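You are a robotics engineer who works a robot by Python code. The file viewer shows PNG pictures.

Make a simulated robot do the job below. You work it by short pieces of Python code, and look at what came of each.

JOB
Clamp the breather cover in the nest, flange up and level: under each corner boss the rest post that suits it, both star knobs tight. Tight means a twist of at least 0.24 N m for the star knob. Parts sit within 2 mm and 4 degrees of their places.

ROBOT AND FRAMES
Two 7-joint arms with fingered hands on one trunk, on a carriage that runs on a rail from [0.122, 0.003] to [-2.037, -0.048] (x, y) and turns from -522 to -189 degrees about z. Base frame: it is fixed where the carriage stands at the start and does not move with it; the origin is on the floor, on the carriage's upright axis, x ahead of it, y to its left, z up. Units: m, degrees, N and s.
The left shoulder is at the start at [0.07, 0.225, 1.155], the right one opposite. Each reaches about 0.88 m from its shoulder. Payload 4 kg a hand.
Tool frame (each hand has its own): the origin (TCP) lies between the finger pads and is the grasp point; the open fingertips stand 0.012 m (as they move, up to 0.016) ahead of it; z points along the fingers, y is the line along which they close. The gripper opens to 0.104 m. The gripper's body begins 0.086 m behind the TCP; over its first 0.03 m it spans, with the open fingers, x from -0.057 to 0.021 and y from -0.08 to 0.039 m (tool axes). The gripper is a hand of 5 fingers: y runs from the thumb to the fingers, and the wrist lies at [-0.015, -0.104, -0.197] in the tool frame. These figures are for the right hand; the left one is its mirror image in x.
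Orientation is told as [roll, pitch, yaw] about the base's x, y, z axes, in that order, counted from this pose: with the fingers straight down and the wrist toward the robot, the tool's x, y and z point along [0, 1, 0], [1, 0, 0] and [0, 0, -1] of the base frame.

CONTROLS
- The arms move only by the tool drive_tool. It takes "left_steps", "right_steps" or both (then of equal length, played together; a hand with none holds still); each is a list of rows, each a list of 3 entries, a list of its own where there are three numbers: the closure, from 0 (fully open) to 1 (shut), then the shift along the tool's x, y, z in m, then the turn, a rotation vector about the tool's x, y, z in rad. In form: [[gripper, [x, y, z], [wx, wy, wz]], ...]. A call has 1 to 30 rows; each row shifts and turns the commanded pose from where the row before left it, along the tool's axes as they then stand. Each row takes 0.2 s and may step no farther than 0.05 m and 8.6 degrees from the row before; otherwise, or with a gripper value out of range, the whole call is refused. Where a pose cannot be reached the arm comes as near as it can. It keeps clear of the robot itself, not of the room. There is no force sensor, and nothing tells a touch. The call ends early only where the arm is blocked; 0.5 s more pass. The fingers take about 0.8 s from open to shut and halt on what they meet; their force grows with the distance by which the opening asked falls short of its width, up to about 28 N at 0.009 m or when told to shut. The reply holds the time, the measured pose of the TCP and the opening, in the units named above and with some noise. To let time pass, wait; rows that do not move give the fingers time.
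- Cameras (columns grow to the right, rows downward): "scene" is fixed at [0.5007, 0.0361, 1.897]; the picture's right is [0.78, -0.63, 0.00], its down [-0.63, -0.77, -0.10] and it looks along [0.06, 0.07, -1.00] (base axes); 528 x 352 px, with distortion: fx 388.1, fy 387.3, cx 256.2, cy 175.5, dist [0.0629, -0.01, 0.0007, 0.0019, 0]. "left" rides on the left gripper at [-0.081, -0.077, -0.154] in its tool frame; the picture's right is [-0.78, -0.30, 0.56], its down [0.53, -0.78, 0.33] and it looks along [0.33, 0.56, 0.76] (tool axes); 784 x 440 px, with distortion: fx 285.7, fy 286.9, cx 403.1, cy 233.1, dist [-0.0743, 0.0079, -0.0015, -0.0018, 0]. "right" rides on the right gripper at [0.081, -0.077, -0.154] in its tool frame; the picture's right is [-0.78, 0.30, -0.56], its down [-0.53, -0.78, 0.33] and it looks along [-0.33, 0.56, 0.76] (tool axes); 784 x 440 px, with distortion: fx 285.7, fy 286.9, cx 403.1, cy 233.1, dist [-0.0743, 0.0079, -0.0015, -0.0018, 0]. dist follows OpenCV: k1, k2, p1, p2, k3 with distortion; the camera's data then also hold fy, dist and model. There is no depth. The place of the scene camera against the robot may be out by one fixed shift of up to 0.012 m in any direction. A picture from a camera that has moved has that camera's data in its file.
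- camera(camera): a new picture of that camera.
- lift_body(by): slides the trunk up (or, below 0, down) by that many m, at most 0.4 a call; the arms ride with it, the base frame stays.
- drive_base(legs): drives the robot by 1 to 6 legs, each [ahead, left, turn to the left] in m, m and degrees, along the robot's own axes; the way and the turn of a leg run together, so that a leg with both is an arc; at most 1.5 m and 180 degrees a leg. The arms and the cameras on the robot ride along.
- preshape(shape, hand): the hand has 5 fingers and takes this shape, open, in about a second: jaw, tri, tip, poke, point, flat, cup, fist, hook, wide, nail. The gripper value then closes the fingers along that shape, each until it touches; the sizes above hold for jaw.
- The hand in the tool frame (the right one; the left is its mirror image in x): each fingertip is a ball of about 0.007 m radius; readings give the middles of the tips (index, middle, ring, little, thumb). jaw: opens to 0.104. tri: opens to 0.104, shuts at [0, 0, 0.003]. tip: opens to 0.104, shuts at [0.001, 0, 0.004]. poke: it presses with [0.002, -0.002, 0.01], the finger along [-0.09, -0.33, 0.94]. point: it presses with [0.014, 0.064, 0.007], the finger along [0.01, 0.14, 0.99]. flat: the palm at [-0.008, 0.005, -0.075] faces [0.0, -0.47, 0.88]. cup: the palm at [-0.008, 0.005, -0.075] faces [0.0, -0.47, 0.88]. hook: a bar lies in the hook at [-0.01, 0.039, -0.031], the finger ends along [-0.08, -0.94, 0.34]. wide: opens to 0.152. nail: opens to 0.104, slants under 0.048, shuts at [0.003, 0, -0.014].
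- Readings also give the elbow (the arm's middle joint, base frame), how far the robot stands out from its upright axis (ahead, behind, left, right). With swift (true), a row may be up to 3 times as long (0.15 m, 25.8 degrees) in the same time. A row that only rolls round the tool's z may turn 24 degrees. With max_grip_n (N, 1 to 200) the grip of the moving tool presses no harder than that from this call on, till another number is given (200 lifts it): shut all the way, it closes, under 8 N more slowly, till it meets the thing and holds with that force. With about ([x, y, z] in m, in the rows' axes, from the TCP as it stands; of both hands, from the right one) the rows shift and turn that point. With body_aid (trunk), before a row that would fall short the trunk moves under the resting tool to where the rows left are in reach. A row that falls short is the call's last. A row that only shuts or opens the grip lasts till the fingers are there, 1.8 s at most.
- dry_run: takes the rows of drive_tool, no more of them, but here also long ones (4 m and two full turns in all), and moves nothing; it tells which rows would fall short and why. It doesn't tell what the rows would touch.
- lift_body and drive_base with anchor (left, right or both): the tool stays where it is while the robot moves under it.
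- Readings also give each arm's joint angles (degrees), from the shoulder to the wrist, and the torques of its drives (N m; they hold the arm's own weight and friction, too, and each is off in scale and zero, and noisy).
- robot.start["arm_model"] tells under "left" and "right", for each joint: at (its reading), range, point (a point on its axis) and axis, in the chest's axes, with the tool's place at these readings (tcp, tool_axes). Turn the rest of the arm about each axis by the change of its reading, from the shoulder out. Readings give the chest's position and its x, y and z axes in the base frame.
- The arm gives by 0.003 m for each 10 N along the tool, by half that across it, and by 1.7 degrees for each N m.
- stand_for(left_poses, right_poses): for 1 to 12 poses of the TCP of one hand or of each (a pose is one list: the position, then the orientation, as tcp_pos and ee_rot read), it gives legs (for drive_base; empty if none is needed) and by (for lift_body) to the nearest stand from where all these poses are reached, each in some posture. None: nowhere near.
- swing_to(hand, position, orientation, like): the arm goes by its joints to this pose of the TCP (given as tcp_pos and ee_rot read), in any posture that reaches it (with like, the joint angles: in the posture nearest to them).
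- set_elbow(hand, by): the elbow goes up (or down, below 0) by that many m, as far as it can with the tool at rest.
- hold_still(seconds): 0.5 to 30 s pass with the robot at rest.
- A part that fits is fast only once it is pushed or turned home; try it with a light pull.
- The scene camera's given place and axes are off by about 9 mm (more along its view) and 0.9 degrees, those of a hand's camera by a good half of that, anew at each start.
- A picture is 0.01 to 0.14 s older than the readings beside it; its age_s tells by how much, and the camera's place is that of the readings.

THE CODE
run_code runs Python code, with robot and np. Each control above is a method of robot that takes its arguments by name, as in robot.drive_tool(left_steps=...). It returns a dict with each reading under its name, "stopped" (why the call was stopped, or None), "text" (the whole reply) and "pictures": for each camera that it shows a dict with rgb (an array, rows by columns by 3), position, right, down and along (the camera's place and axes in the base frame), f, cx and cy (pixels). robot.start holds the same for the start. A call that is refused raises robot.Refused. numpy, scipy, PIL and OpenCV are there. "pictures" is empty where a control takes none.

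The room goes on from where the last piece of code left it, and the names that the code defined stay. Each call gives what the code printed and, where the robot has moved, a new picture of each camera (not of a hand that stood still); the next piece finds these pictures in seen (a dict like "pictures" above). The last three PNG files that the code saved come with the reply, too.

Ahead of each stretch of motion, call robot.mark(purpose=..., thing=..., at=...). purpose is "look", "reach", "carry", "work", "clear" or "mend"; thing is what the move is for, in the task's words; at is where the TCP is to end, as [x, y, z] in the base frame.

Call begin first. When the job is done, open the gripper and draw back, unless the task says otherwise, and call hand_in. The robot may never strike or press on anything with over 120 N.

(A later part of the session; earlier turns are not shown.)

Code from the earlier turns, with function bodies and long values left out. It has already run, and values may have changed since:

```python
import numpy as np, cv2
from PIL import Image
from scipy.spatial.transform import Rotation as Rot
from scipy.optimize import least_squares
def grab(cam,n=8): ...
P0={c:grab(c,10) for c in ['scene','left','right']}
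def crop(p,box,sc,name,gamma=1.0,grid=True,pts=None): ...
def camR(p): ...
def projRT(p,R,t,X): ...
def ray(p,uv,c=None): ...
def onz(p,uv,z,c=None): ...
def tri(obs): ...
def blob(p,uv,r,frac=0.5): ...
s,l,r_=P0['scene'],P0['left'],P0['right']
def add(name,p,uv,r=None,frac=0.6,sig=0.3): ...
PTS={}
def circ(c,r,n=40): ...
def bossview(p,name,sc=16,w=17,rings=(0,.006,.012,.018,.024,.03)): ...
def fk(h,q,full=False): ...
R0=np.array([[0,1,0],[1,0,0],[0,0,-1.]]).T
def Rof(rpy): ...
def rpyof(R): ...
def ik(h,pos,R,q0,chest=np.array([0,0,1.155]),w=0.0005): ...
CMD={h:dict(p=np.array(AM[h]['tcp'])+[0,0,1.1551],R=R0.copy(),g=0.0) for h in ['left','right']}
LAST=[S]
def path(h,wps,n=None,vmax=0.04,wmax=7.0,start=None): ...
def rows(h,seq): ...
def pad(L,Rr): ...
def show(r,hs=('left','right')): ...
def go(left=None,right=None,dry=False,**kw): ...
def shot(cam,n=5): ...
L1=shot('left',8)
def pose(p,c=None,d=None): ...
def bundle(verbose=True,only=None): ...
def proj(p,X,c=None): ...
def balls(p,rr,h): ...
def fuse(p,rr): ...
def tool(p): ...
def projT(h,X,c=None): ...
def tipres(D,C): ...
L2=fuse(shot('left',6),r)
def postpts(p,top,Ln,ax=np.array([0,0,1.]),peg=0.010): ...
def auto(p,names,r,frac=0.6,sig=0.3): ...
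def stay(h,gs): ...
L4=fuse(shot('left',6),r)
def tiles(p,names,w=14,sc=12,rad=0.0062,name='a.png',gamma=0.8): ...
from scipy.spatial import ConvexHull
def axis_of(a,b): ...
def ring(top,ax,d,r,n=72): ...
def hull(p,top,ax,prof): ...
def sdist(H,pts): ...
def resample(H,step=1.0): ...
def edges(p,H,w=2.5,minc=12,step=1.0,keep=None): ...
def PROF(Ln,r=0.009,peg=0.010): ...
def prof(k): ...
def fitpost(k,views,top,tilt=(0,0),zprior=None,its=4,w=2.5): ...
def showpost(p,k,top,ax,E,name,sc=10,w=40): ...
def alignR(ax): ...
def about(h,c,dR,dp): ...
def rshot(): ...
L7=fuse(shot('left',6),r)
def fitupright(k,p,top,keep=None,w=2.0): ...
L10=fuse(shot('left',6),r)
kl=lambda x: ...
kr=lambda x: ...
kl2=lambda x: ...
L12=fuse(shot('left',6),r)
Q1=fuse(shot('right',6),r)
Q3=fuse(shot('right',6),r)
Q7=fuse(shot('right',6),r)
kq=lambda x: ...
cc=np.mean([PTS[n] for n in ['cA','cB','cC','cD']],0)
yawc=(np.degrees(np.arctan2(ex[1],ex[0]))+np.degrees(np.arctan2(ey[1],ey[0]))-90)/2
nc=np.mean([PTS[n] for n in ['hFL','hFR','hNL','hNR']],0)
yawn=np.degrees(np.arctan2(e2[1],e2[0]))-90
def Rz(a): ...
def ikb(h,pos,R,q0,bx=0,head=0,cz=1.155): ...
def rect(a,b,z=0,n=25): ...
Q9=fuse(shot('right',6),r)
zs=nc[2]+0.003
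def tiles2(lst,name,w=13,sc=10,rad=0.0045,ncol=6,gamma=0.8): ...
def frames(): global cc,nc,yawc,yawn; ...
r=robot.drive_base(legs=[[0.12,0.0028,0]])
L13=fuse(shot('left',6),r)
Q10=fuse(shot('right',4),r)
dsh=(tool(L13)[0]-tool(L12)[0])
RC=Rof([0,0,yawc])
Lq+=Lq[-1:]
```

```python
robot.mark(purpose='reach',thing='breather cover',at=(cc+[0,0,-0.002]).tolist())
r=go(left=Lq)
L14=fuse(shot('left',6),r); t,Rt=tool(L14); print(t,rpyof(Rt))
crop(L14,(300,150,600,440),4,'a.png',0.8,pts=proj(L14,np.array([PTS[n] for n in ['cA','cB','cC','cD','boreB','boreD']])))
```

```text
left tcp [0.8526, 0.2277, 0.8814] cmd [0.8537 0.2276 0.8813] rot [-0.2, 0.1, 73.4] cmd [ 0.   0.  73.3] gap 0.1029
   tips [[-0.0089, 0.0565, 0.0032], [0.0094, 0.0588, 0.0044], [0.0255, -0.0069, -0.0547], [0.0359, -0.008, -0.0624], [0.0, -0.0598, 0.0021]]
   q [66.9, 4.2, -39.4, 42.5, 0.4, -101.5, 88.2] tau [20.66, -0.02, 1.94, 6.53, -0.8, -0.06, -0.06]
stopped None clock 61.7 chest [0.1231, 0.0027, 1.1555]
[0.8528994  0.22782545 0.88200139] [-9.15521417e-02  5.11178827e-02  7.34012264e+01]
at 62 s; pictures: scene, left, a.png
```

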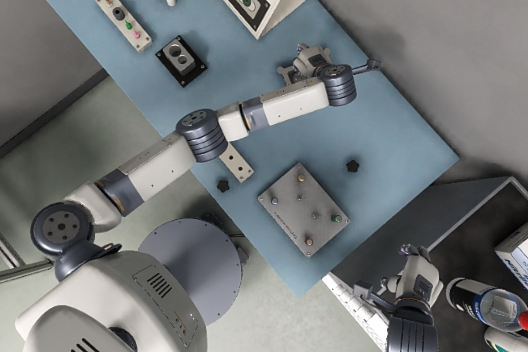

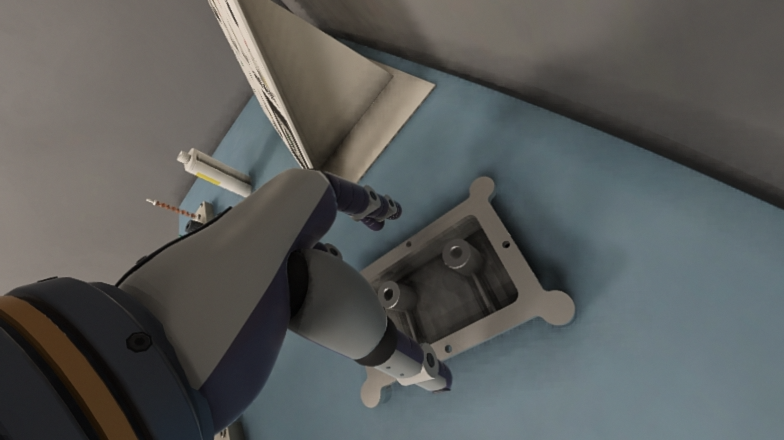

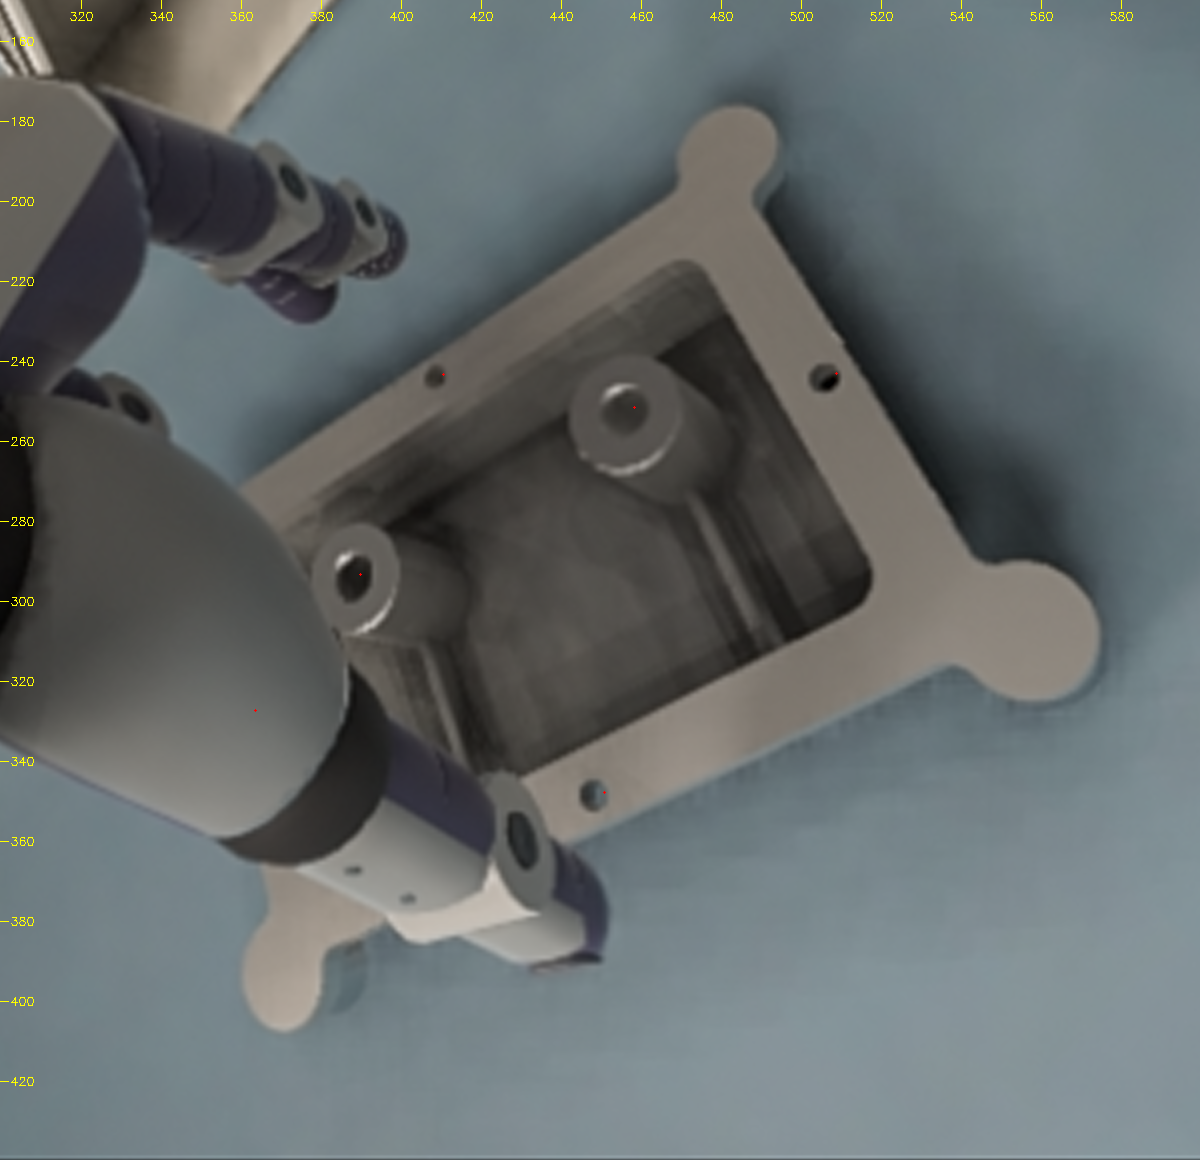

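```python
COV={'cA':(0.0426,0,0),'cB':(0,-0.0652,0),'cC':(-0.0426,0,0),'cD':(0,0.0652,0),'boreB':(0.014,-0.0321,0),'boreD':(0.014,0.0321,0),
     'AB':(0.0479,-0.0708,0),'BC':(-0.0479,-0.0708,0),'CD':(-0.0479,0.0708,0),'AD':(0.0479,0.0708,0)}
def arcfit(p,c,Rw,X,rad,a0,a1,w=2.5,minc=8):
    """edge points round a flat circle of the cover between two angles (cover frame)"""
    H=proj(p,c+(circ(X,rad,72))@Rw.T); H=H[ConvexHull(H).vertices]
    def keep(x):
        t,d=ray(p,[x]); n=Rw[:,2]; P=t+d[0]*((c+Rw@np.array(X)-t)@n/(d[0]@n)); q=Rw.T@(P-c)-X
        return (np.degrees(np.arctan2(q[1],q[0]))-a0)%360<=(a1-a0)
    return edges(p,H,w,minc,keep=keep)
def pnp(p,obs,c0,Rw0,arcs=(),lines=(),prior=None):
    X=np.array([COV[n] for n in obs]); U=np.array([obs[n] for n in obs])
    def f(x):
        Rw=Rot.from_rotvec(x[3:]).as_matrix()@Rw0; c=c0+x[:3]
        o=[(proj(p,c+X@Rw.T)-U).ravel()]
        if prior is not None: o.append(x/prior*0.3)
        return np.concatenate(o)
    o=least_squares(f,np.zeros(6),x_scale=1e-3); x=o.x
    sd=np.sqrt(np.diag(np.linalg.inv(o.jac.T@o.jac)))*0.3
    Rw=Rot.from_rotvec(x[3:]).as_matrix()@Rw0
    print('pnp c',(c0+x[:3]).round(4),'rpy',Rot.from_matrix(Rw).as_euler('xyz',degrees=True).round(2),'rms',np.sqrt(np.mean(o.fun**2)).round(2),'sd',(sd[:3]*1000).round(2),np.degrees(sd[3:]).round(2))
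    return c0+x[:3],Rw
def covpts(p,c,Rw):
    t_=np.linspace(-1,1,30); o=np.ones(30)
    rc=lambda a,b: np.c_[np.r_[a*o,-a*o,a*t_,a*t_],np.r_[b*t_,b*t_,b*o,-b*o],np.zeros(120)]
    X=[rc(.0475,.0702)]+[circ(COV[n],.009,24) for n in ['AB','BC','CD','AD']]+[circ(COV[n],.011,24) for n in ['boreB','boreD']]+[np.array(list(COV.values()))]
    return proj(p,c+np.vstack(X)@Rw.T)
obs={'cA':blob(L14,(408.3,243.6),5),'cB':(505.7,244),'cC':(447.9,348.4),'boreB':(455.9,251.9),'boreD':(387.9,294),'AB':(481.5,188.3),'BC':(556.7,307.4),'CD':(370.3,393.3)}
c,Rw=pnp(L14,obs,cc,Rz(yawc))
t,Rt=tool(L14); print('in tool',(Rt.T@(c-t)).round(4))
crop(L14,(340,160,590,420),5,'a.png',0.8,pts=covpts(L14,c,Rw))
def rayT(h,uv,axis,val):
    p=L14 if h=='left' else Q1; t,Rt=tool(p); o,d=ray(p,[uv]); o=Rt.T@(o-t); d=Rt.T@d[0]; return (o+d*(val-o[axis])/d[axis]).round(4)
print('thumb disc',rayT('left',(430,359),0,-0.009),'index discs',rayT('left',(391,203),0,-0.016),rayT('left',(372.5,195),0,-0.016))
```

```text
pnp c [0.8522 0.2279 0.8519] rpy [ 6.000e-02 -5.000e-02  7.329e+01] rms 0.42 sd [0.09 0.14 0.26] [0.34 0.23 0.09]
in tool [ 0.0007 -0.0001  0.0301]
thumb disc [-0.009  -0.0524 -0.0174] index discs [-0.016   0.0513 -0.0112] [-0.016   0.0456 -0.0333]
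at 62 s; pictures: a.png
```

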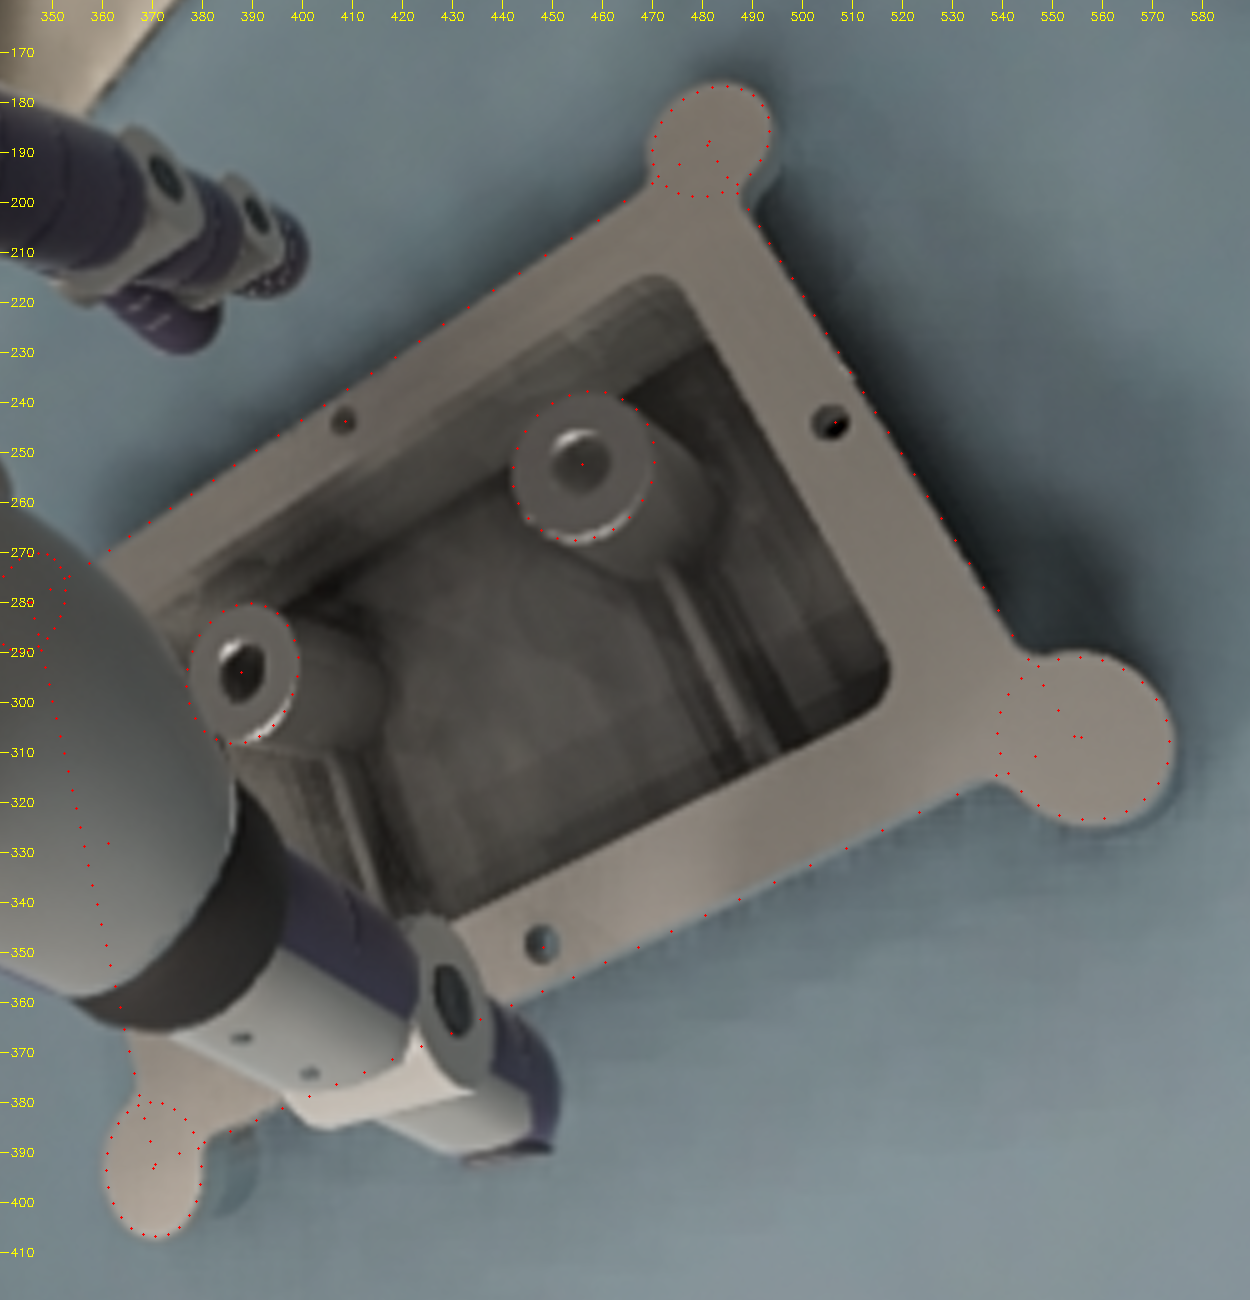

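```python
tg=CMD['left']['p']+(c-t)*[1,1,1]+[0,0,-0.002]+RC@[0,0.0005,0]; print(tg)
robot.mark(purpose='reach',thing='breather cover',at=tg.tolist())
Lq=path('left',[(tg,RC,0.0)],n=6)
r=go(left=Lq)
L15=fuse(shot('left',6),r); t,Rt=tool(L15); print(t,rpyof(Rt),(Rt.T@(c-t)).round(4))
crop(L15,(320,130,590,420),4,'a.png',0.8,pts=covpts(L15,c,Rw))
```

```text
[0.85319597 0.22810366 0.84928803]
left tcp [0.854, 0.2272, 0.8502] cmd [0.8532 0.2281 0.8493] rot [0.0, 0.3, 73.3] cmd [ 0.   0.  73.3] gap 0.1029
   tips [[-0.0089, 0.0565, 0.0032], [0.0094, 0.0588, 0.0044], [0.0255, -0.0069, -0.0547], [0.0359, -0.008, -0.0624], [0.0, -0.0598, 0.0021]]
   q [65.2, 3.2, -39.5, 39.2, -0.3, -97.5, 89.7] tau [20.66, -0.24, 1.89, 6.01, -0.75, 0.05, -0.03]
stopped None clock 63.2 chest [0.1231, 0.0028, 1.1555]
[0.85397174 0.22753355 0.85010483] [-0.09993783  0.1869905  73.32516949] [ 0.0018 -0.0002 -0.0018]
at 63 s; pictures: scene, left, a.png
```

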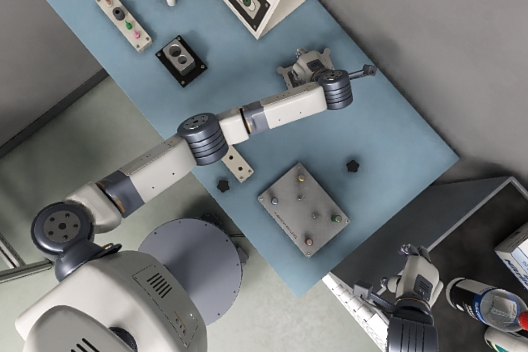

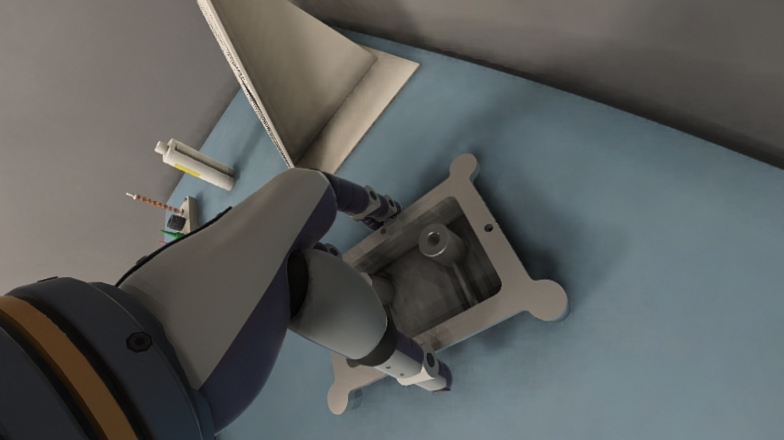

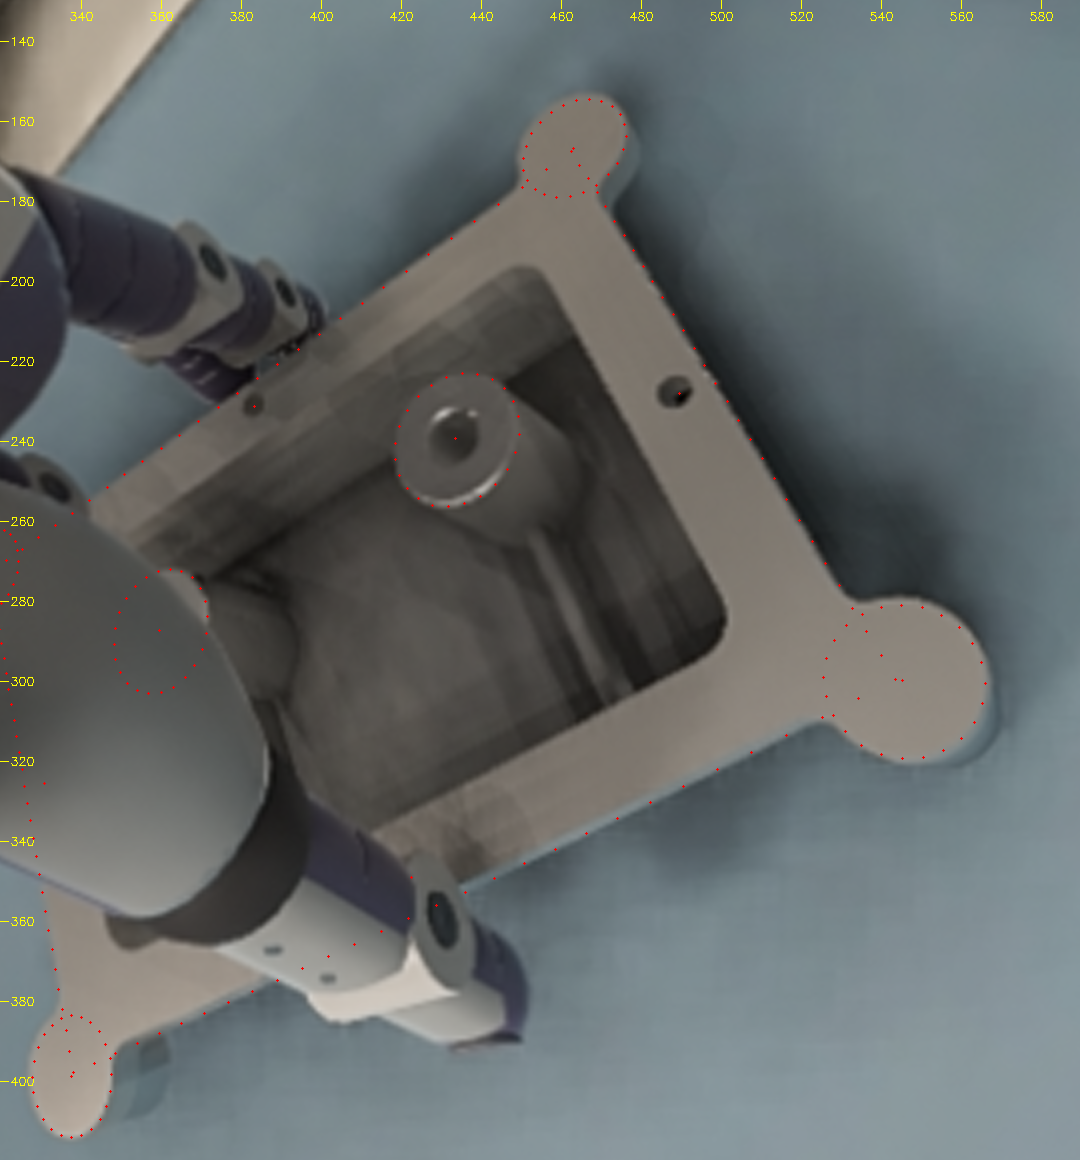

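```python
robot.mark(purpose='carry',thing='breather cover',at=[nc[0],nc[1],nc[2]+0.063])
p0=CMD['left']['p']
Lq=stay('left',[0.06,0.14,1.0])+[(p0+[0,0,d],RC,1) for d in (0.003,0.009,0.016,0.02)]
r=go(left=Lq,max_grip_n=24)
L16=fuse(shot('left',6),r); cT=Rt.T@(c-t); RwT=Rt.T@Rw; t,Rt=tool(L16); print(t,rpyof(Rt))
crop(L16,(320,130,590,420),4,'a.png',0.8,pts=covpts(L16,t+Rt@cT,Rt@RwT))
```

```text
left tcp [0.8546, 0.2285, 0.8699] cmd [0.8532 0.2281 0.8693] rot [0.0, 0.3, 73.3] cmd [ 0.   0.  73.3] gap 0.0954
   tips [[-0.0097, 0.0513, 0.0055], [0.009, 0.0518, 0.005], [0.0245, -0.0052, -0.0652], [0.0364, -0.0061, -0.0708], [-0.0002, -0.0523, 0.0038]]
   q [66.0, 3.9, -39.0, 41.6, -0.2, -100.1, 88.5] tau [23.97, -0.83, 2.27, 6.45, -1.18, 0.19, -0.03]
stopped None clock 65.6 chest [0.122, 0.0033, 1.1573]
[0.85453907 0.22843888 0.87054649] [-0.12007087  0.10331278 73.31440361]
at 66 s; pictures: scene, left, a.png
```

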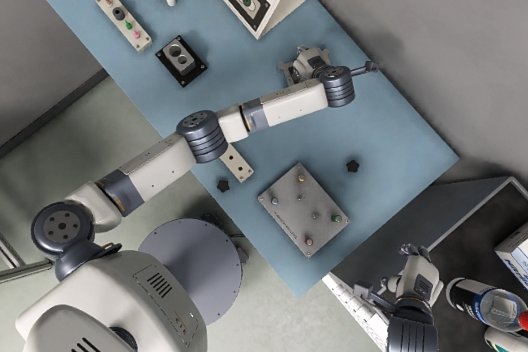

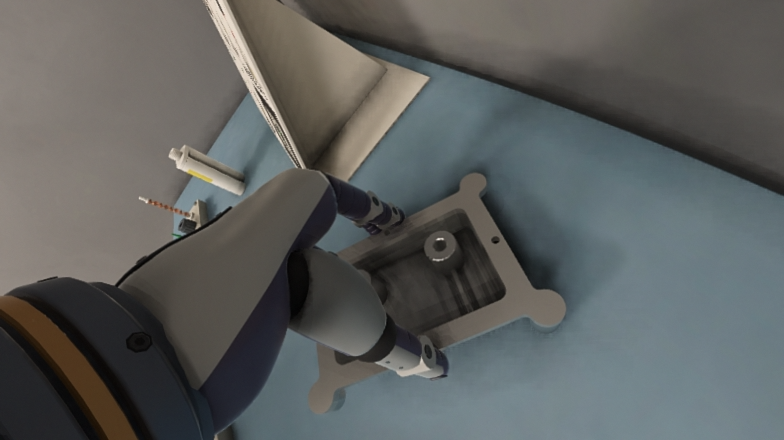

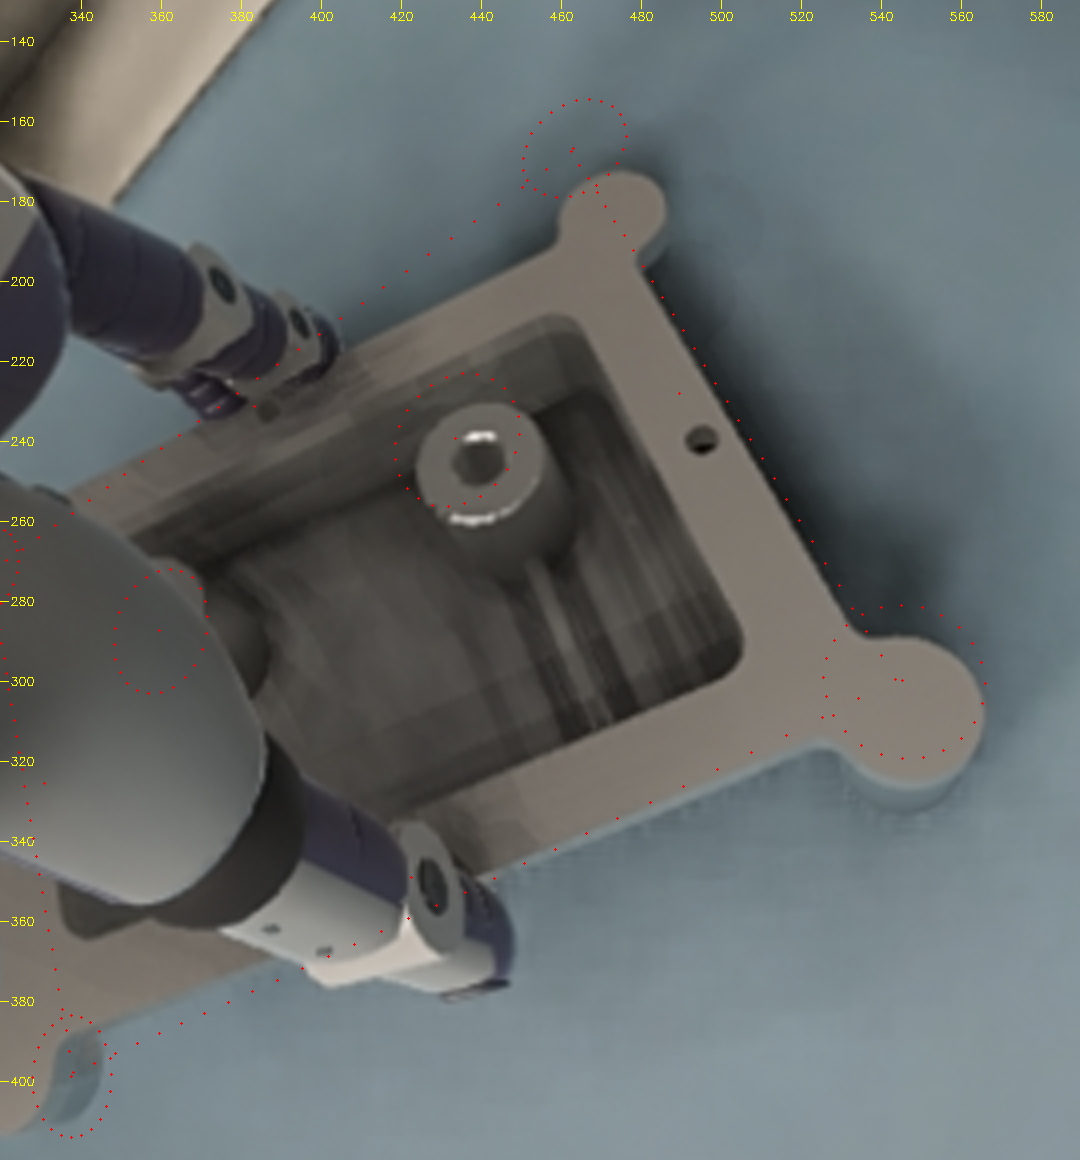

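```python
crop(L16,(295,150,595,430),4,'b.png',0.8)
obs={'cA':(386.6,232.6),'cB':(495,239.4),'boreB':(439.4,245),'AB':(472.7,183.8),'BC':(545,306.8),'CD':(320,398.5)}
c2,Rw2=pnp(L16,obs,t+Rt@cT,Rt@RwT)
print('rel',Rot.from_matrix(Rz(yawc).T@Rw2).as_euler('xyz',degrees=True).round(1),'in tool',(Rt.T@(c2-t)).round(4))
for n,X in dict(BC=(-.0479,-.0708,-.03),B=(0,-.062,-.03),D=(0,.062,-.03)).items(): print(n,(c2+Rw2@X).round(4))
crop(L16,(295,150,595,430),4,'a.png',0.8,pts=covpts(L16,c2,Rw2))
```

```text
pnp c [0.8524 0.2296 0.8696] rpy [12.82  2.55 73.1 ] rms 0.44 sd [0.11 0.13 0.22] [0.45 0.33 0.1 ]
rel [12.8  2.6 -0.2] in tool [0.0024 0.0005 0.0009]
BC [0.8976 0.1637 0.8268]
B [0.9033 0.2121 0.8266]
D [0.788  0.2484 0.8541]
at 66 s; pictures: b.png, a.png
```

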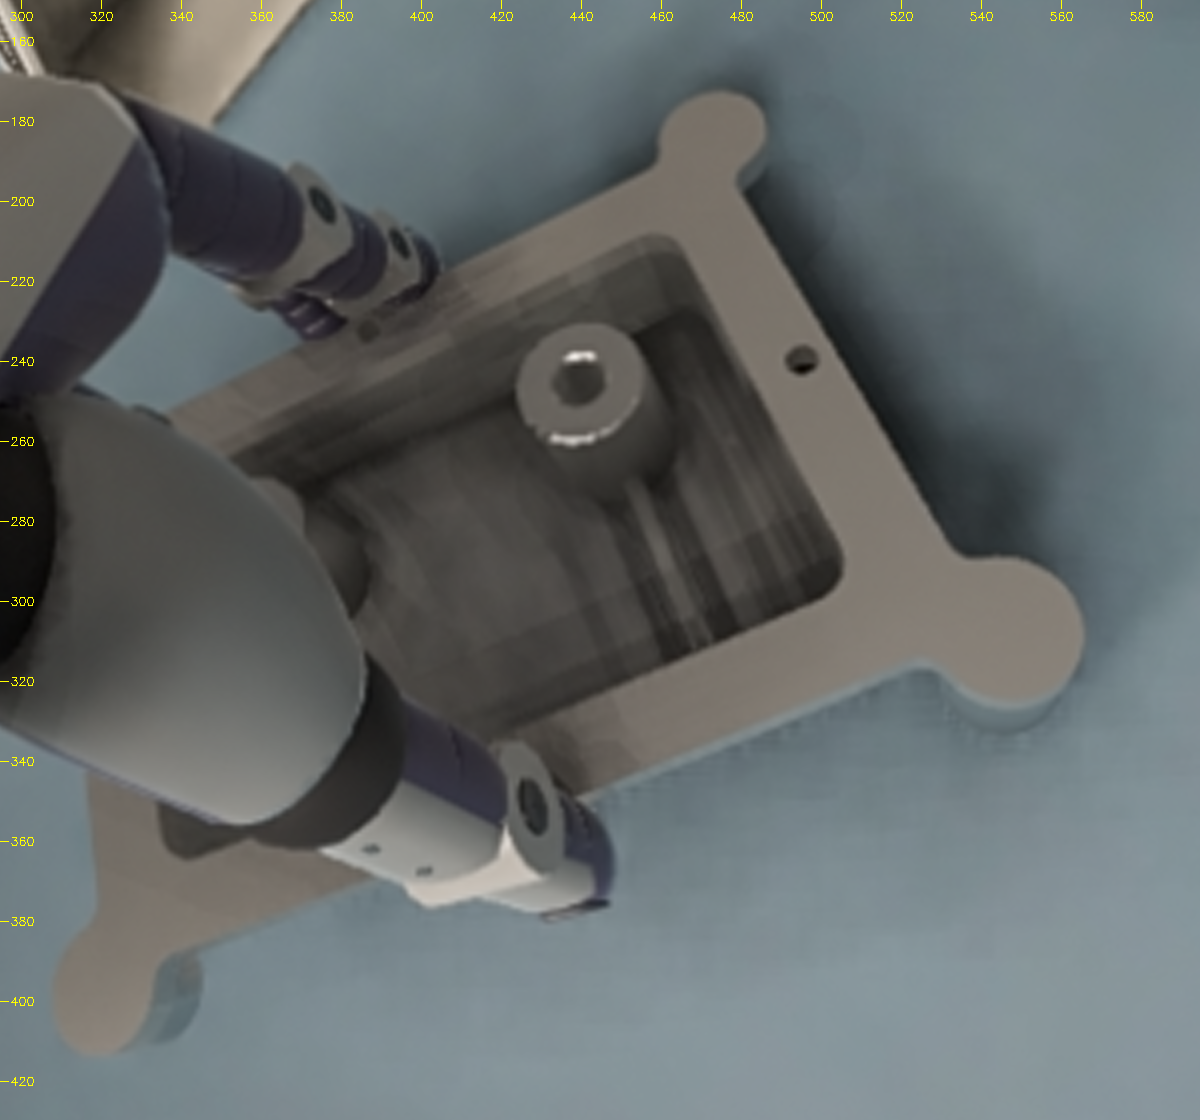

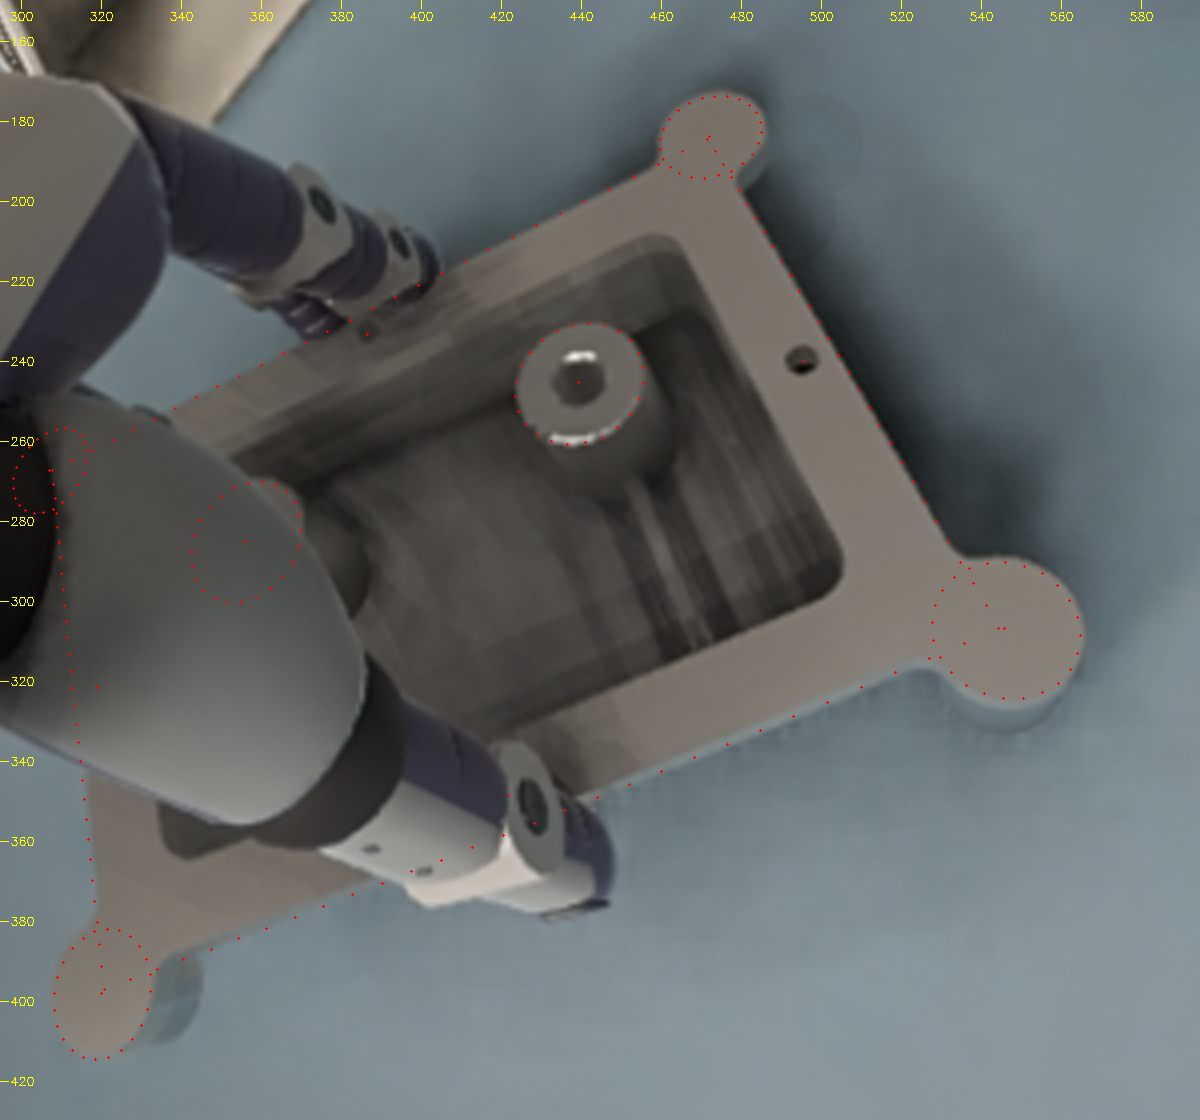

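```python
for n,u in {'cA':(408.3,243.6),'cB':(505.7,244),'cC':(447.9,348.4),'boreB':(455.9,251.9),'boreD':(387.9,294)}.items(): add(n,L14,u,sig=.3)
for n,u in {'cA':(382.8,230.8),'cB':(488.2,227.6),'boreB':(433.7,238.8)}.items(): add(n,L15,u,sig=.4)
bundle(only=['cA','cB','cC','cD','hFL','hNR']); frames()
c2,Rw2=pnp(L16,obs,c2,Rw2); t,Rt=tool(L16); print('in tool',(Rt.T@(c2-t)).round(4))
for i,f in enumerate(r['left_fingertips']): print(i,(Rw2.T@(t+Rt@np.array(f)-c2)*1000).round(1))
t15,Rt15=tool(L15); print('before',(Rt15.T@(cc-t15)).round(4))
crop(L16,(340,170,460,260),10,'a.png',0.6,pts=balls(L16,r,'left'))
L14b=L14
print('L2 index disc',[rayT('left',(398.5,226.5),0,x) for x in (-0.012,-0.014,-0.016)])
print('L8 index disc',[rayT('left',(401.5,226.8),0,x) for x in (-0.015,-0.017,-0.019)])
print('L16 index disc',[rayT('left',(394.5,210.5),0,x) for x in (-0.015,-0.017,-0.019)],rayT('left',(375.3,200.8),0,-0.017))
print('L16 thumb disc',rayT('left',(427.5,351.3),0,-0.01),'L8',rayT('left',(417,323.5),0,-0.01))
Q11=shot('right',6); crop(Q11,(80,0,260,70),7,'b.png',0.7)
```

```text
hFL [0.6504 0.0218 0.8367] [[0.1, -0.1], [-0.1, -0.2], [-0.0, -0.1], [0.1, -0.0], [0.1, -0.1], [0.0, 0.1], [0.0, 0.0], [-0.0, 0.1]]
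hNR [ 0.558  -0.1222  0.8367] [[-0.2, 0.1], [0.1, 0.2], [0.1, 0.0], [-0.1, -0.1], [-0.1, 0.0], [0.1, -0.0], [-0.4, -0.1], [-0.0, 0.1]]
cA [0.8648 0.2681 0.8527] [[0.2, -0.1], [-0.2, -0.2], [0.5, -0.2], [-0.1, 0.1], [-0.2, 0.1], [0.1, 0.0], [-0.0, -0.1], [0.0, 0.1], [0.1, 0.1]]
cB [0.9147 0.2087 0.8527] [[-0.1, -0.0], [-0.1, -0.1], [0.1, 0.1], [0.1, -0.0], [-0.1, 0.0], [-0.1, 0.2], [0.0, 0.0], [0.1, -0.0], [0.2, 0.1]]
cC [0.8405 0.1868 0.8525] [[0.1, -0.0], [-0.1, -0.0], [0.1, 0.1], [0.0, -0.1], [-0.0, -0.1], [-0.1, 0.0], [0.0, 0.1], [-0.0, -0.1]]
cD [0.7906 0.2461 0.8526] [[0.1, 0.2], [-0.0, -0.1], [0.1, 0.0], [-0.1, -0.0], [-0.1, -0.0], [-0.1, -0.0], [0.2, 0.1]]
cost 43.5 {'scene': ([-1.4, 5.5, -12.3], [-0.32, 0.34, -0.31]), 'left': ([0.7, 2.8, 2.9], [-0.1, -0.3, 0.02]), 'right': ([0.8, -0.9, -7.6], [-0.45, 0.09, -0.1])}
[('l', [-0.4, 0.6, -0.2], [0.03, 0.03, 0.03]), ('l', [-0.3, -0.4, -0.1], [-0.03, 0.02, -0.0]), ('l', [0.2, -0.1, -0.2], [-0.01, -0.01, -0.01]), ('l', [0.1, -0.2, -0.1], [-0.01, -0.0, -0.0])]
pnp c [0.8525 0.229  0.8702] rpy [12.87  2.53 73.13] rms 0.44 sd [0.11 0.13 0.22] [0.45 0.33 0.09]
in tool [ 0.0021 -0.0001  0.0003]
0 [ 51.6 -12.   -0.3]
1 [52.   6.3 -4. ]
2 [-8.  36.5 58.6]
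3 [-9.2 49.3 61.3]
4 [-52.   -3.7  -5. ]
before [ 0.0014 -0.0004 -0.0026]
L2 index disc [array([-0.012 ,  0.036 , -0.0043]), array([-0.014 ,  0.0326, -0.0087]), array([-0.016 ,  0.0292, -0.0131])]
L8 index disc [array([-0.015 ,  0.0327, -0.0065]), array([-0.017 ,  0.0292, -0.011 ]), array([-0.019 ,  0.0257, -0.0155])]
L16 index disc [array([-0.015 ,  0.0468, -0.0078]), array([-0.017 ,  0.0429, -0.0123]), array([-0.019 ,  0.039 , -0.0168])] [-0.017   0.0394 -0.0341]
L16 thumb disc [-0.01   -0.0493 -0.0191] L8 [-0.01   -0.0348 -0.0202]
at 66 s; pictures: a.png, b.png
```

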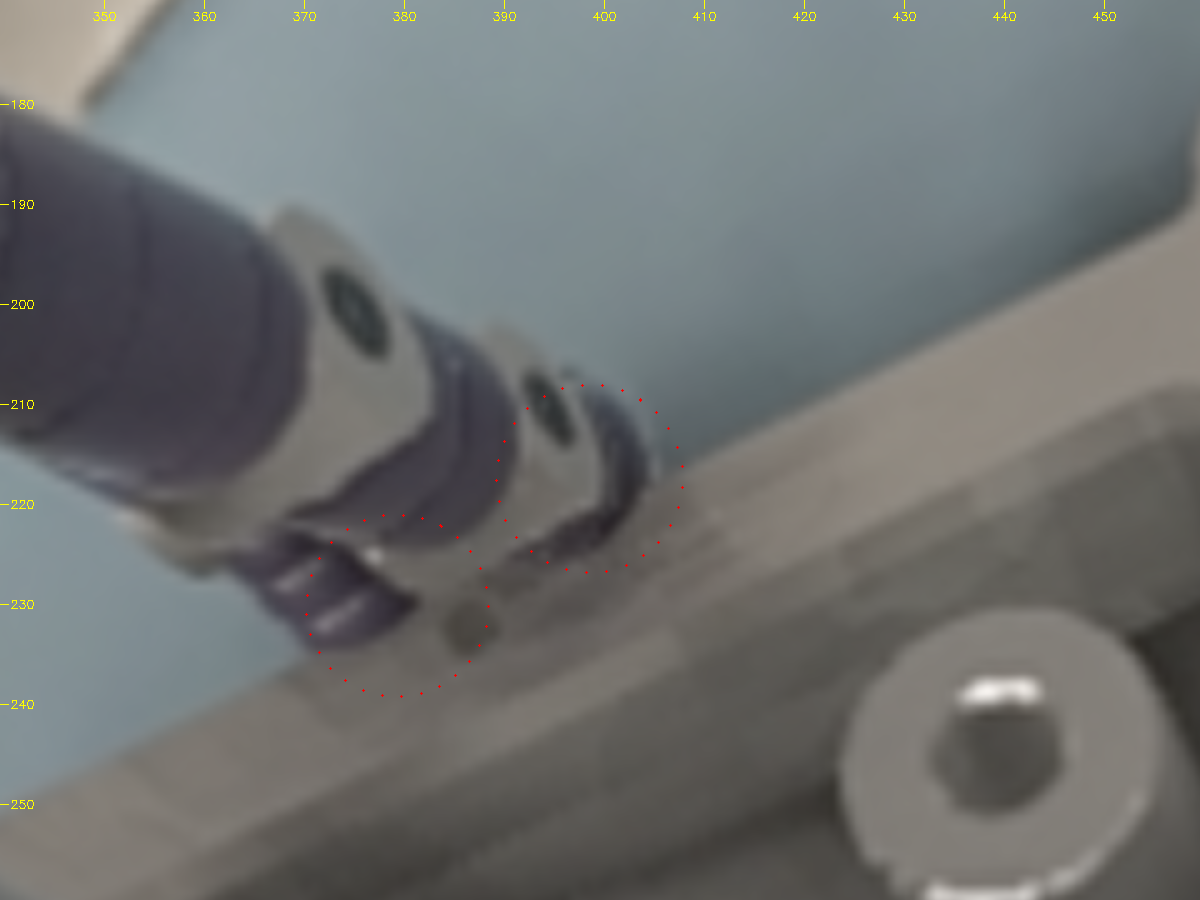

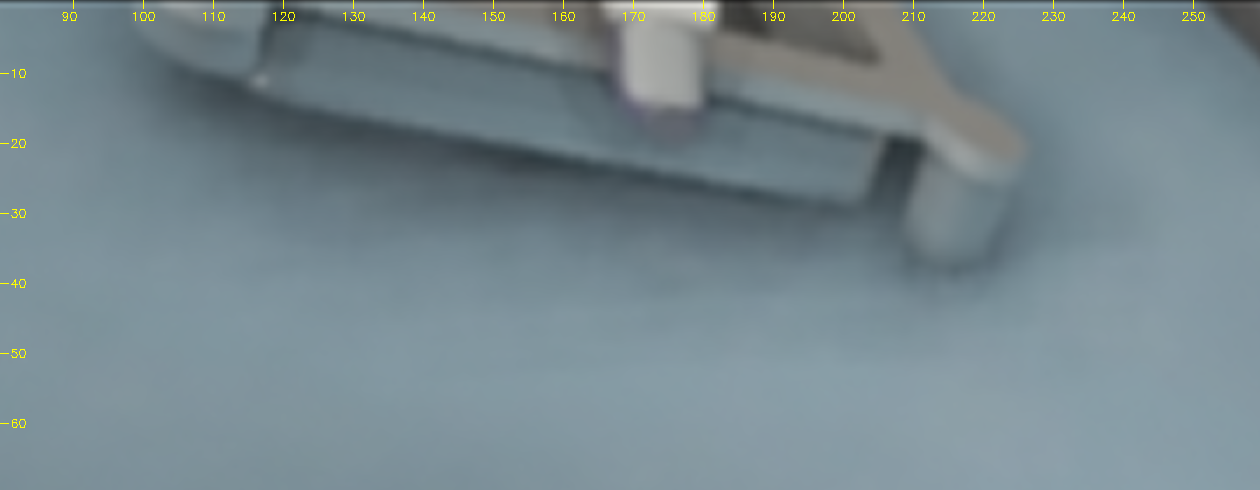

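```python
def Rcov(yaw,lean): return Rz(yaw)@Rot.from_euler('y',-lean,degrees=True).as_matrix()@R0
RW=Rcov(yawc,16)
wall=cc+Rz(yawc)@[-0.0372,0,-0.0155]; tg=wall-RW@[0,0.0005,0.0035]
print(tg,rpyof(RW),ikb('left',tg,RW,r['left_joint angles'],0.122))
p0=CMD['left']['p']
Lq=[(p0+[0,0,-d],RC,1) for d in (0.003,0.008,0.013,0.017,0.019)]
p1=Lq[-1][0]
Lq+=[(p1,RC,g) for g in (0.1,0.0)]
hover=tg+[0,0,0.030]
Lq+=path('left',[(p1+[0,0,0.018],RC,0.0),(hover+[0,0,0.003],RW,0.62)],n=6,start=dict(p=p1,R=RC,g=0.0))
Lq+=Lq[-1:]
go(left=Lq,dry=True)
robot.mark(purpose='mend',thing='breather cover',at=hover.tolist())
r=go(left=Lq)
L17=fuse(shot('left',6),r); t,Rt=tool(L17); print(t,rpyof(Rt))
crop(L17,(300,110,620,400),4,'a.png',0.8,pts=covpts(L17,cc,Rz(yawc)))
```

```text
[0.841529   0.1904046  0.84034759] [  0.         -16.          73.28095115] (array([  62.9138995 ,   -2.6662393 ,  -49.32810489,   38.24058368,
        -10.89289738, -101.27369167,   97.76279606]), np.float64(2.7265192075180296e-07), np.float64(0.0005632774725059298))
every row is in reach
left fingertips at the last pose, as now bent (base frame): [[0.865, 0.235, 0.883], [0.848, 0.241, 0.883], [0.811, 0.175, 0.935], [0.799, 0.176, 0.94], [0.828, 0.143, 0.856]]
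left tcp [0.8432, 0.189, 0.8751] cmd [0.8415 0.1904 0.8733] rot [-0.1, -15.7, 73.4] cmd [  0.  -16.   73.3] gap 0.0378
   tips [[-0.0087, 0.025, 0.0039], [0.0087, 0.0247, 0.0033], [0.0253, -0.0062, -0.0561], [0.036, -0.0079, -0.0618], [0.0, -0.0256, 0.0032]]
   q [65.3, -1.7, -50.3, 41.3, -8.8, -104.7, 96.0] tau [20.3, -1.88, 2.36, 5.02, -0.85, -0.03, -0.04]
stopped None clock 73.6 chest [0.1215, 0.0032, 1.1571]
[0.8429943  0.18908535 0.87486954] [-3.53902149e-02 -1.58778254e+01  7.33190436e+01]
at 74 s; pictures: scene, left, a.png
```

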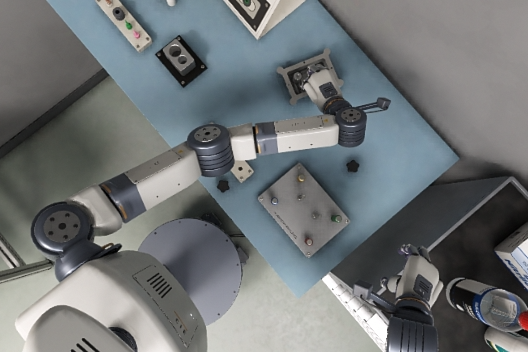

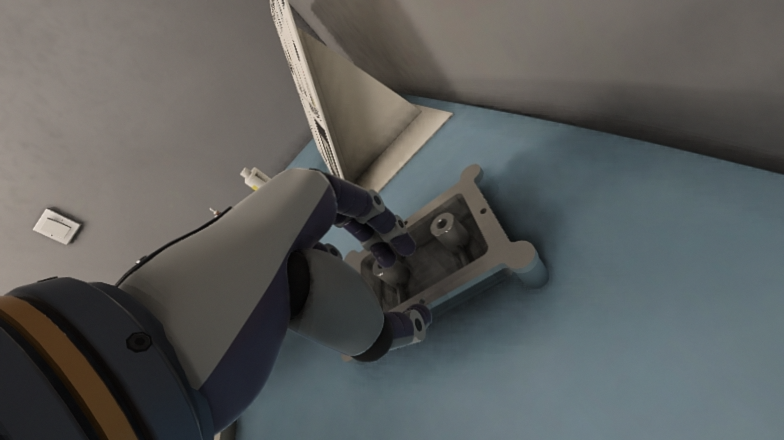

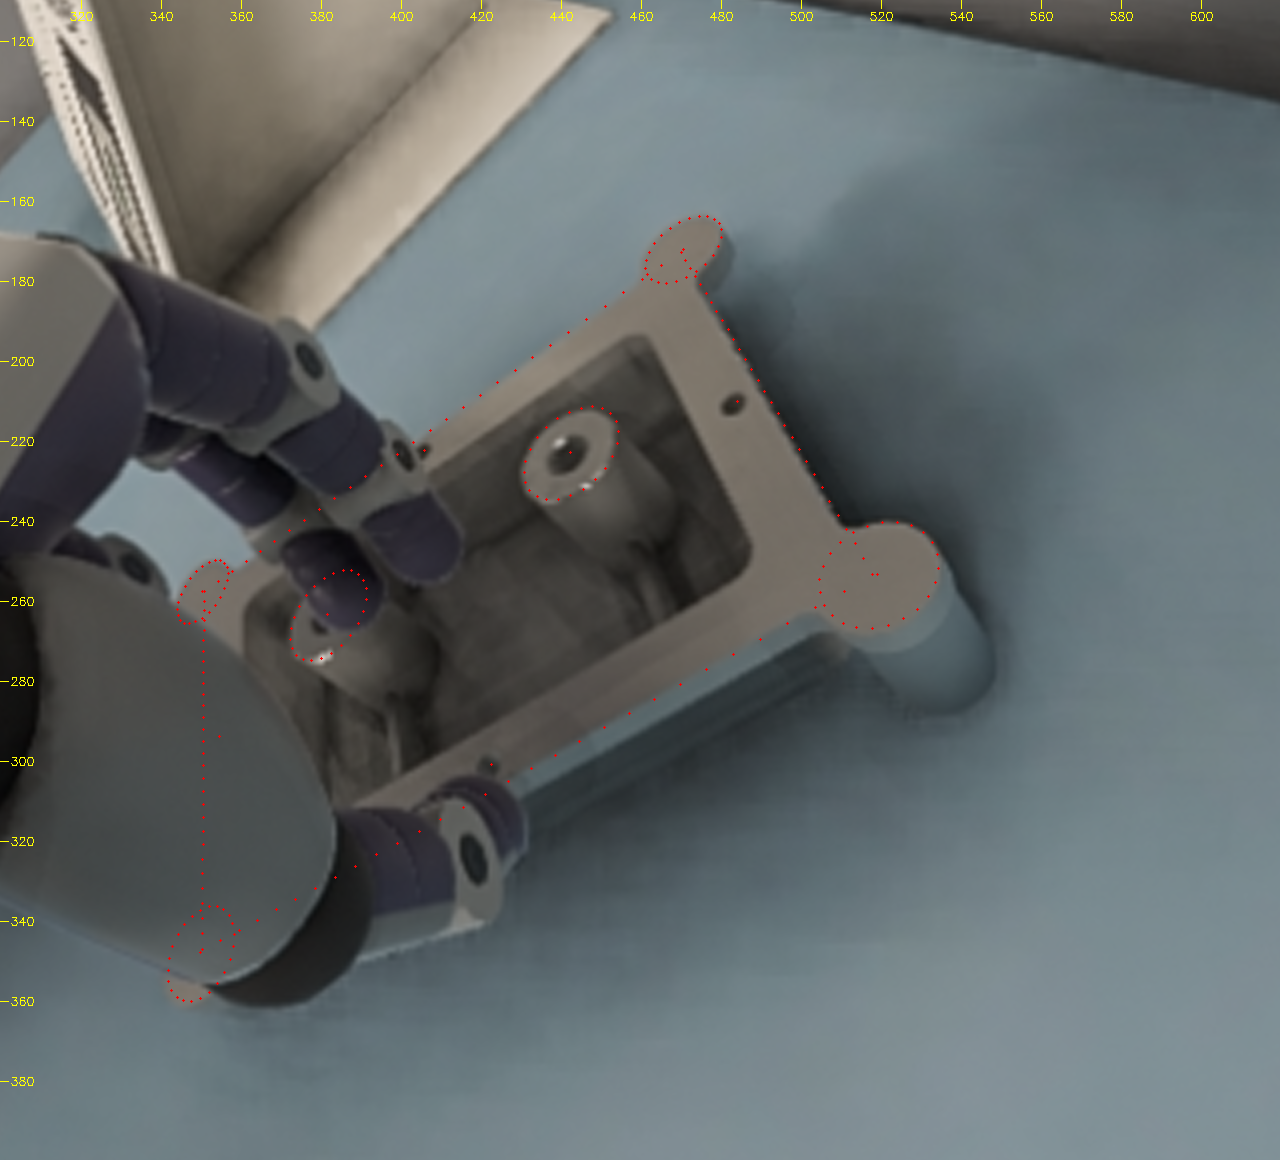

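```python
obs={'cB':(483,210.6),'cC':(421.6,301),'boreB':(441.5,223),'AB':(470,172.3),'BC':(519,253.5),'AD':(350.3,257.5)}
c,Rw=pnp(L17,obs,cc,Rz(yawc),prior=np.array([.003,.003,.001,.003,.003,.02]))
err=t-CMD['left']['p']; print(err)
wall=c+Rw@[-0.0372,0,-0.0155]; tg=wall-RW@[0,0.0005,0.0035]-0.6*err
robot.mark(purpose='reach',thing='breather cover',at=tg.tolist())
Lq=[(tg+[0,0,d],RW,g) for d,g in ((0.027,0.63),(0.018,0.64),(0.010,0.65),(0.005,0.68),(0.002,0.75),(0,0.82),(0,0.9),(0,1.0))]
r=go(left=Lq,max_grip_n=200)
L18=fuse(shot('left',6),r); t,Rt=tool(L18); print(t,rpyof(Rt))
for i,f in enumerate(r['left_fingertips']): print(i,(Rw.T@(t+Rt@np.array(f)-c)*1000).round(1))
crop(L18,(300,90,620,380),4,'a.png',0.8,pts=covpts(L18,c,Rw))
```

```text
pnp c [0.8522 0.2273 0.8527] rpy [-2.000e-02  5.000e-02  7.321e+01] rms 0.25 sd [0.09 0.32 0.31] [0.13 0.13 0.11]
[ 0.0014653  -0.00131925  0.00152195]
left tcp [0.8414, 0.1902, 0.8407] cmd [0.8402 0.1911 0.8396] rot [-0.1, -16.2, 73.3] cmd [  0.  -16.   73.3] gap 0.0126
   tips [[-0.0078, 0.0098, 0.002], [0.0092, 0.0102, 0.0023], [0.0248, -0.0061, -0.0635], [0.0364, -0.0068, -0.0688], [-0.0019, -0.0033, -0.0022]]
   q [64.4, -1.8, -55.3, 37.5, -4.7, -100.9, 100.2] tau [20.55, -2.61, 2.27, 5.01, -0.76, -0.09, 0.08]
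stopped None clock 75.9 chest [0.1216, 0.0029, 1.1589]
[0.84161754 0.19065171 0.84072498] [ -0.16822249 -16.16838013  73.35960003]
0 [-28.2  -8.2 -11.2]
1 [-27.7   8.8 -11.4]
2 [-61.8  24.5  47.2]
3 [-64.   36.1  52. ]
4 [-41.9  -2.3 -10.8]
at 76 s; pictures: scene, left, a.png
```

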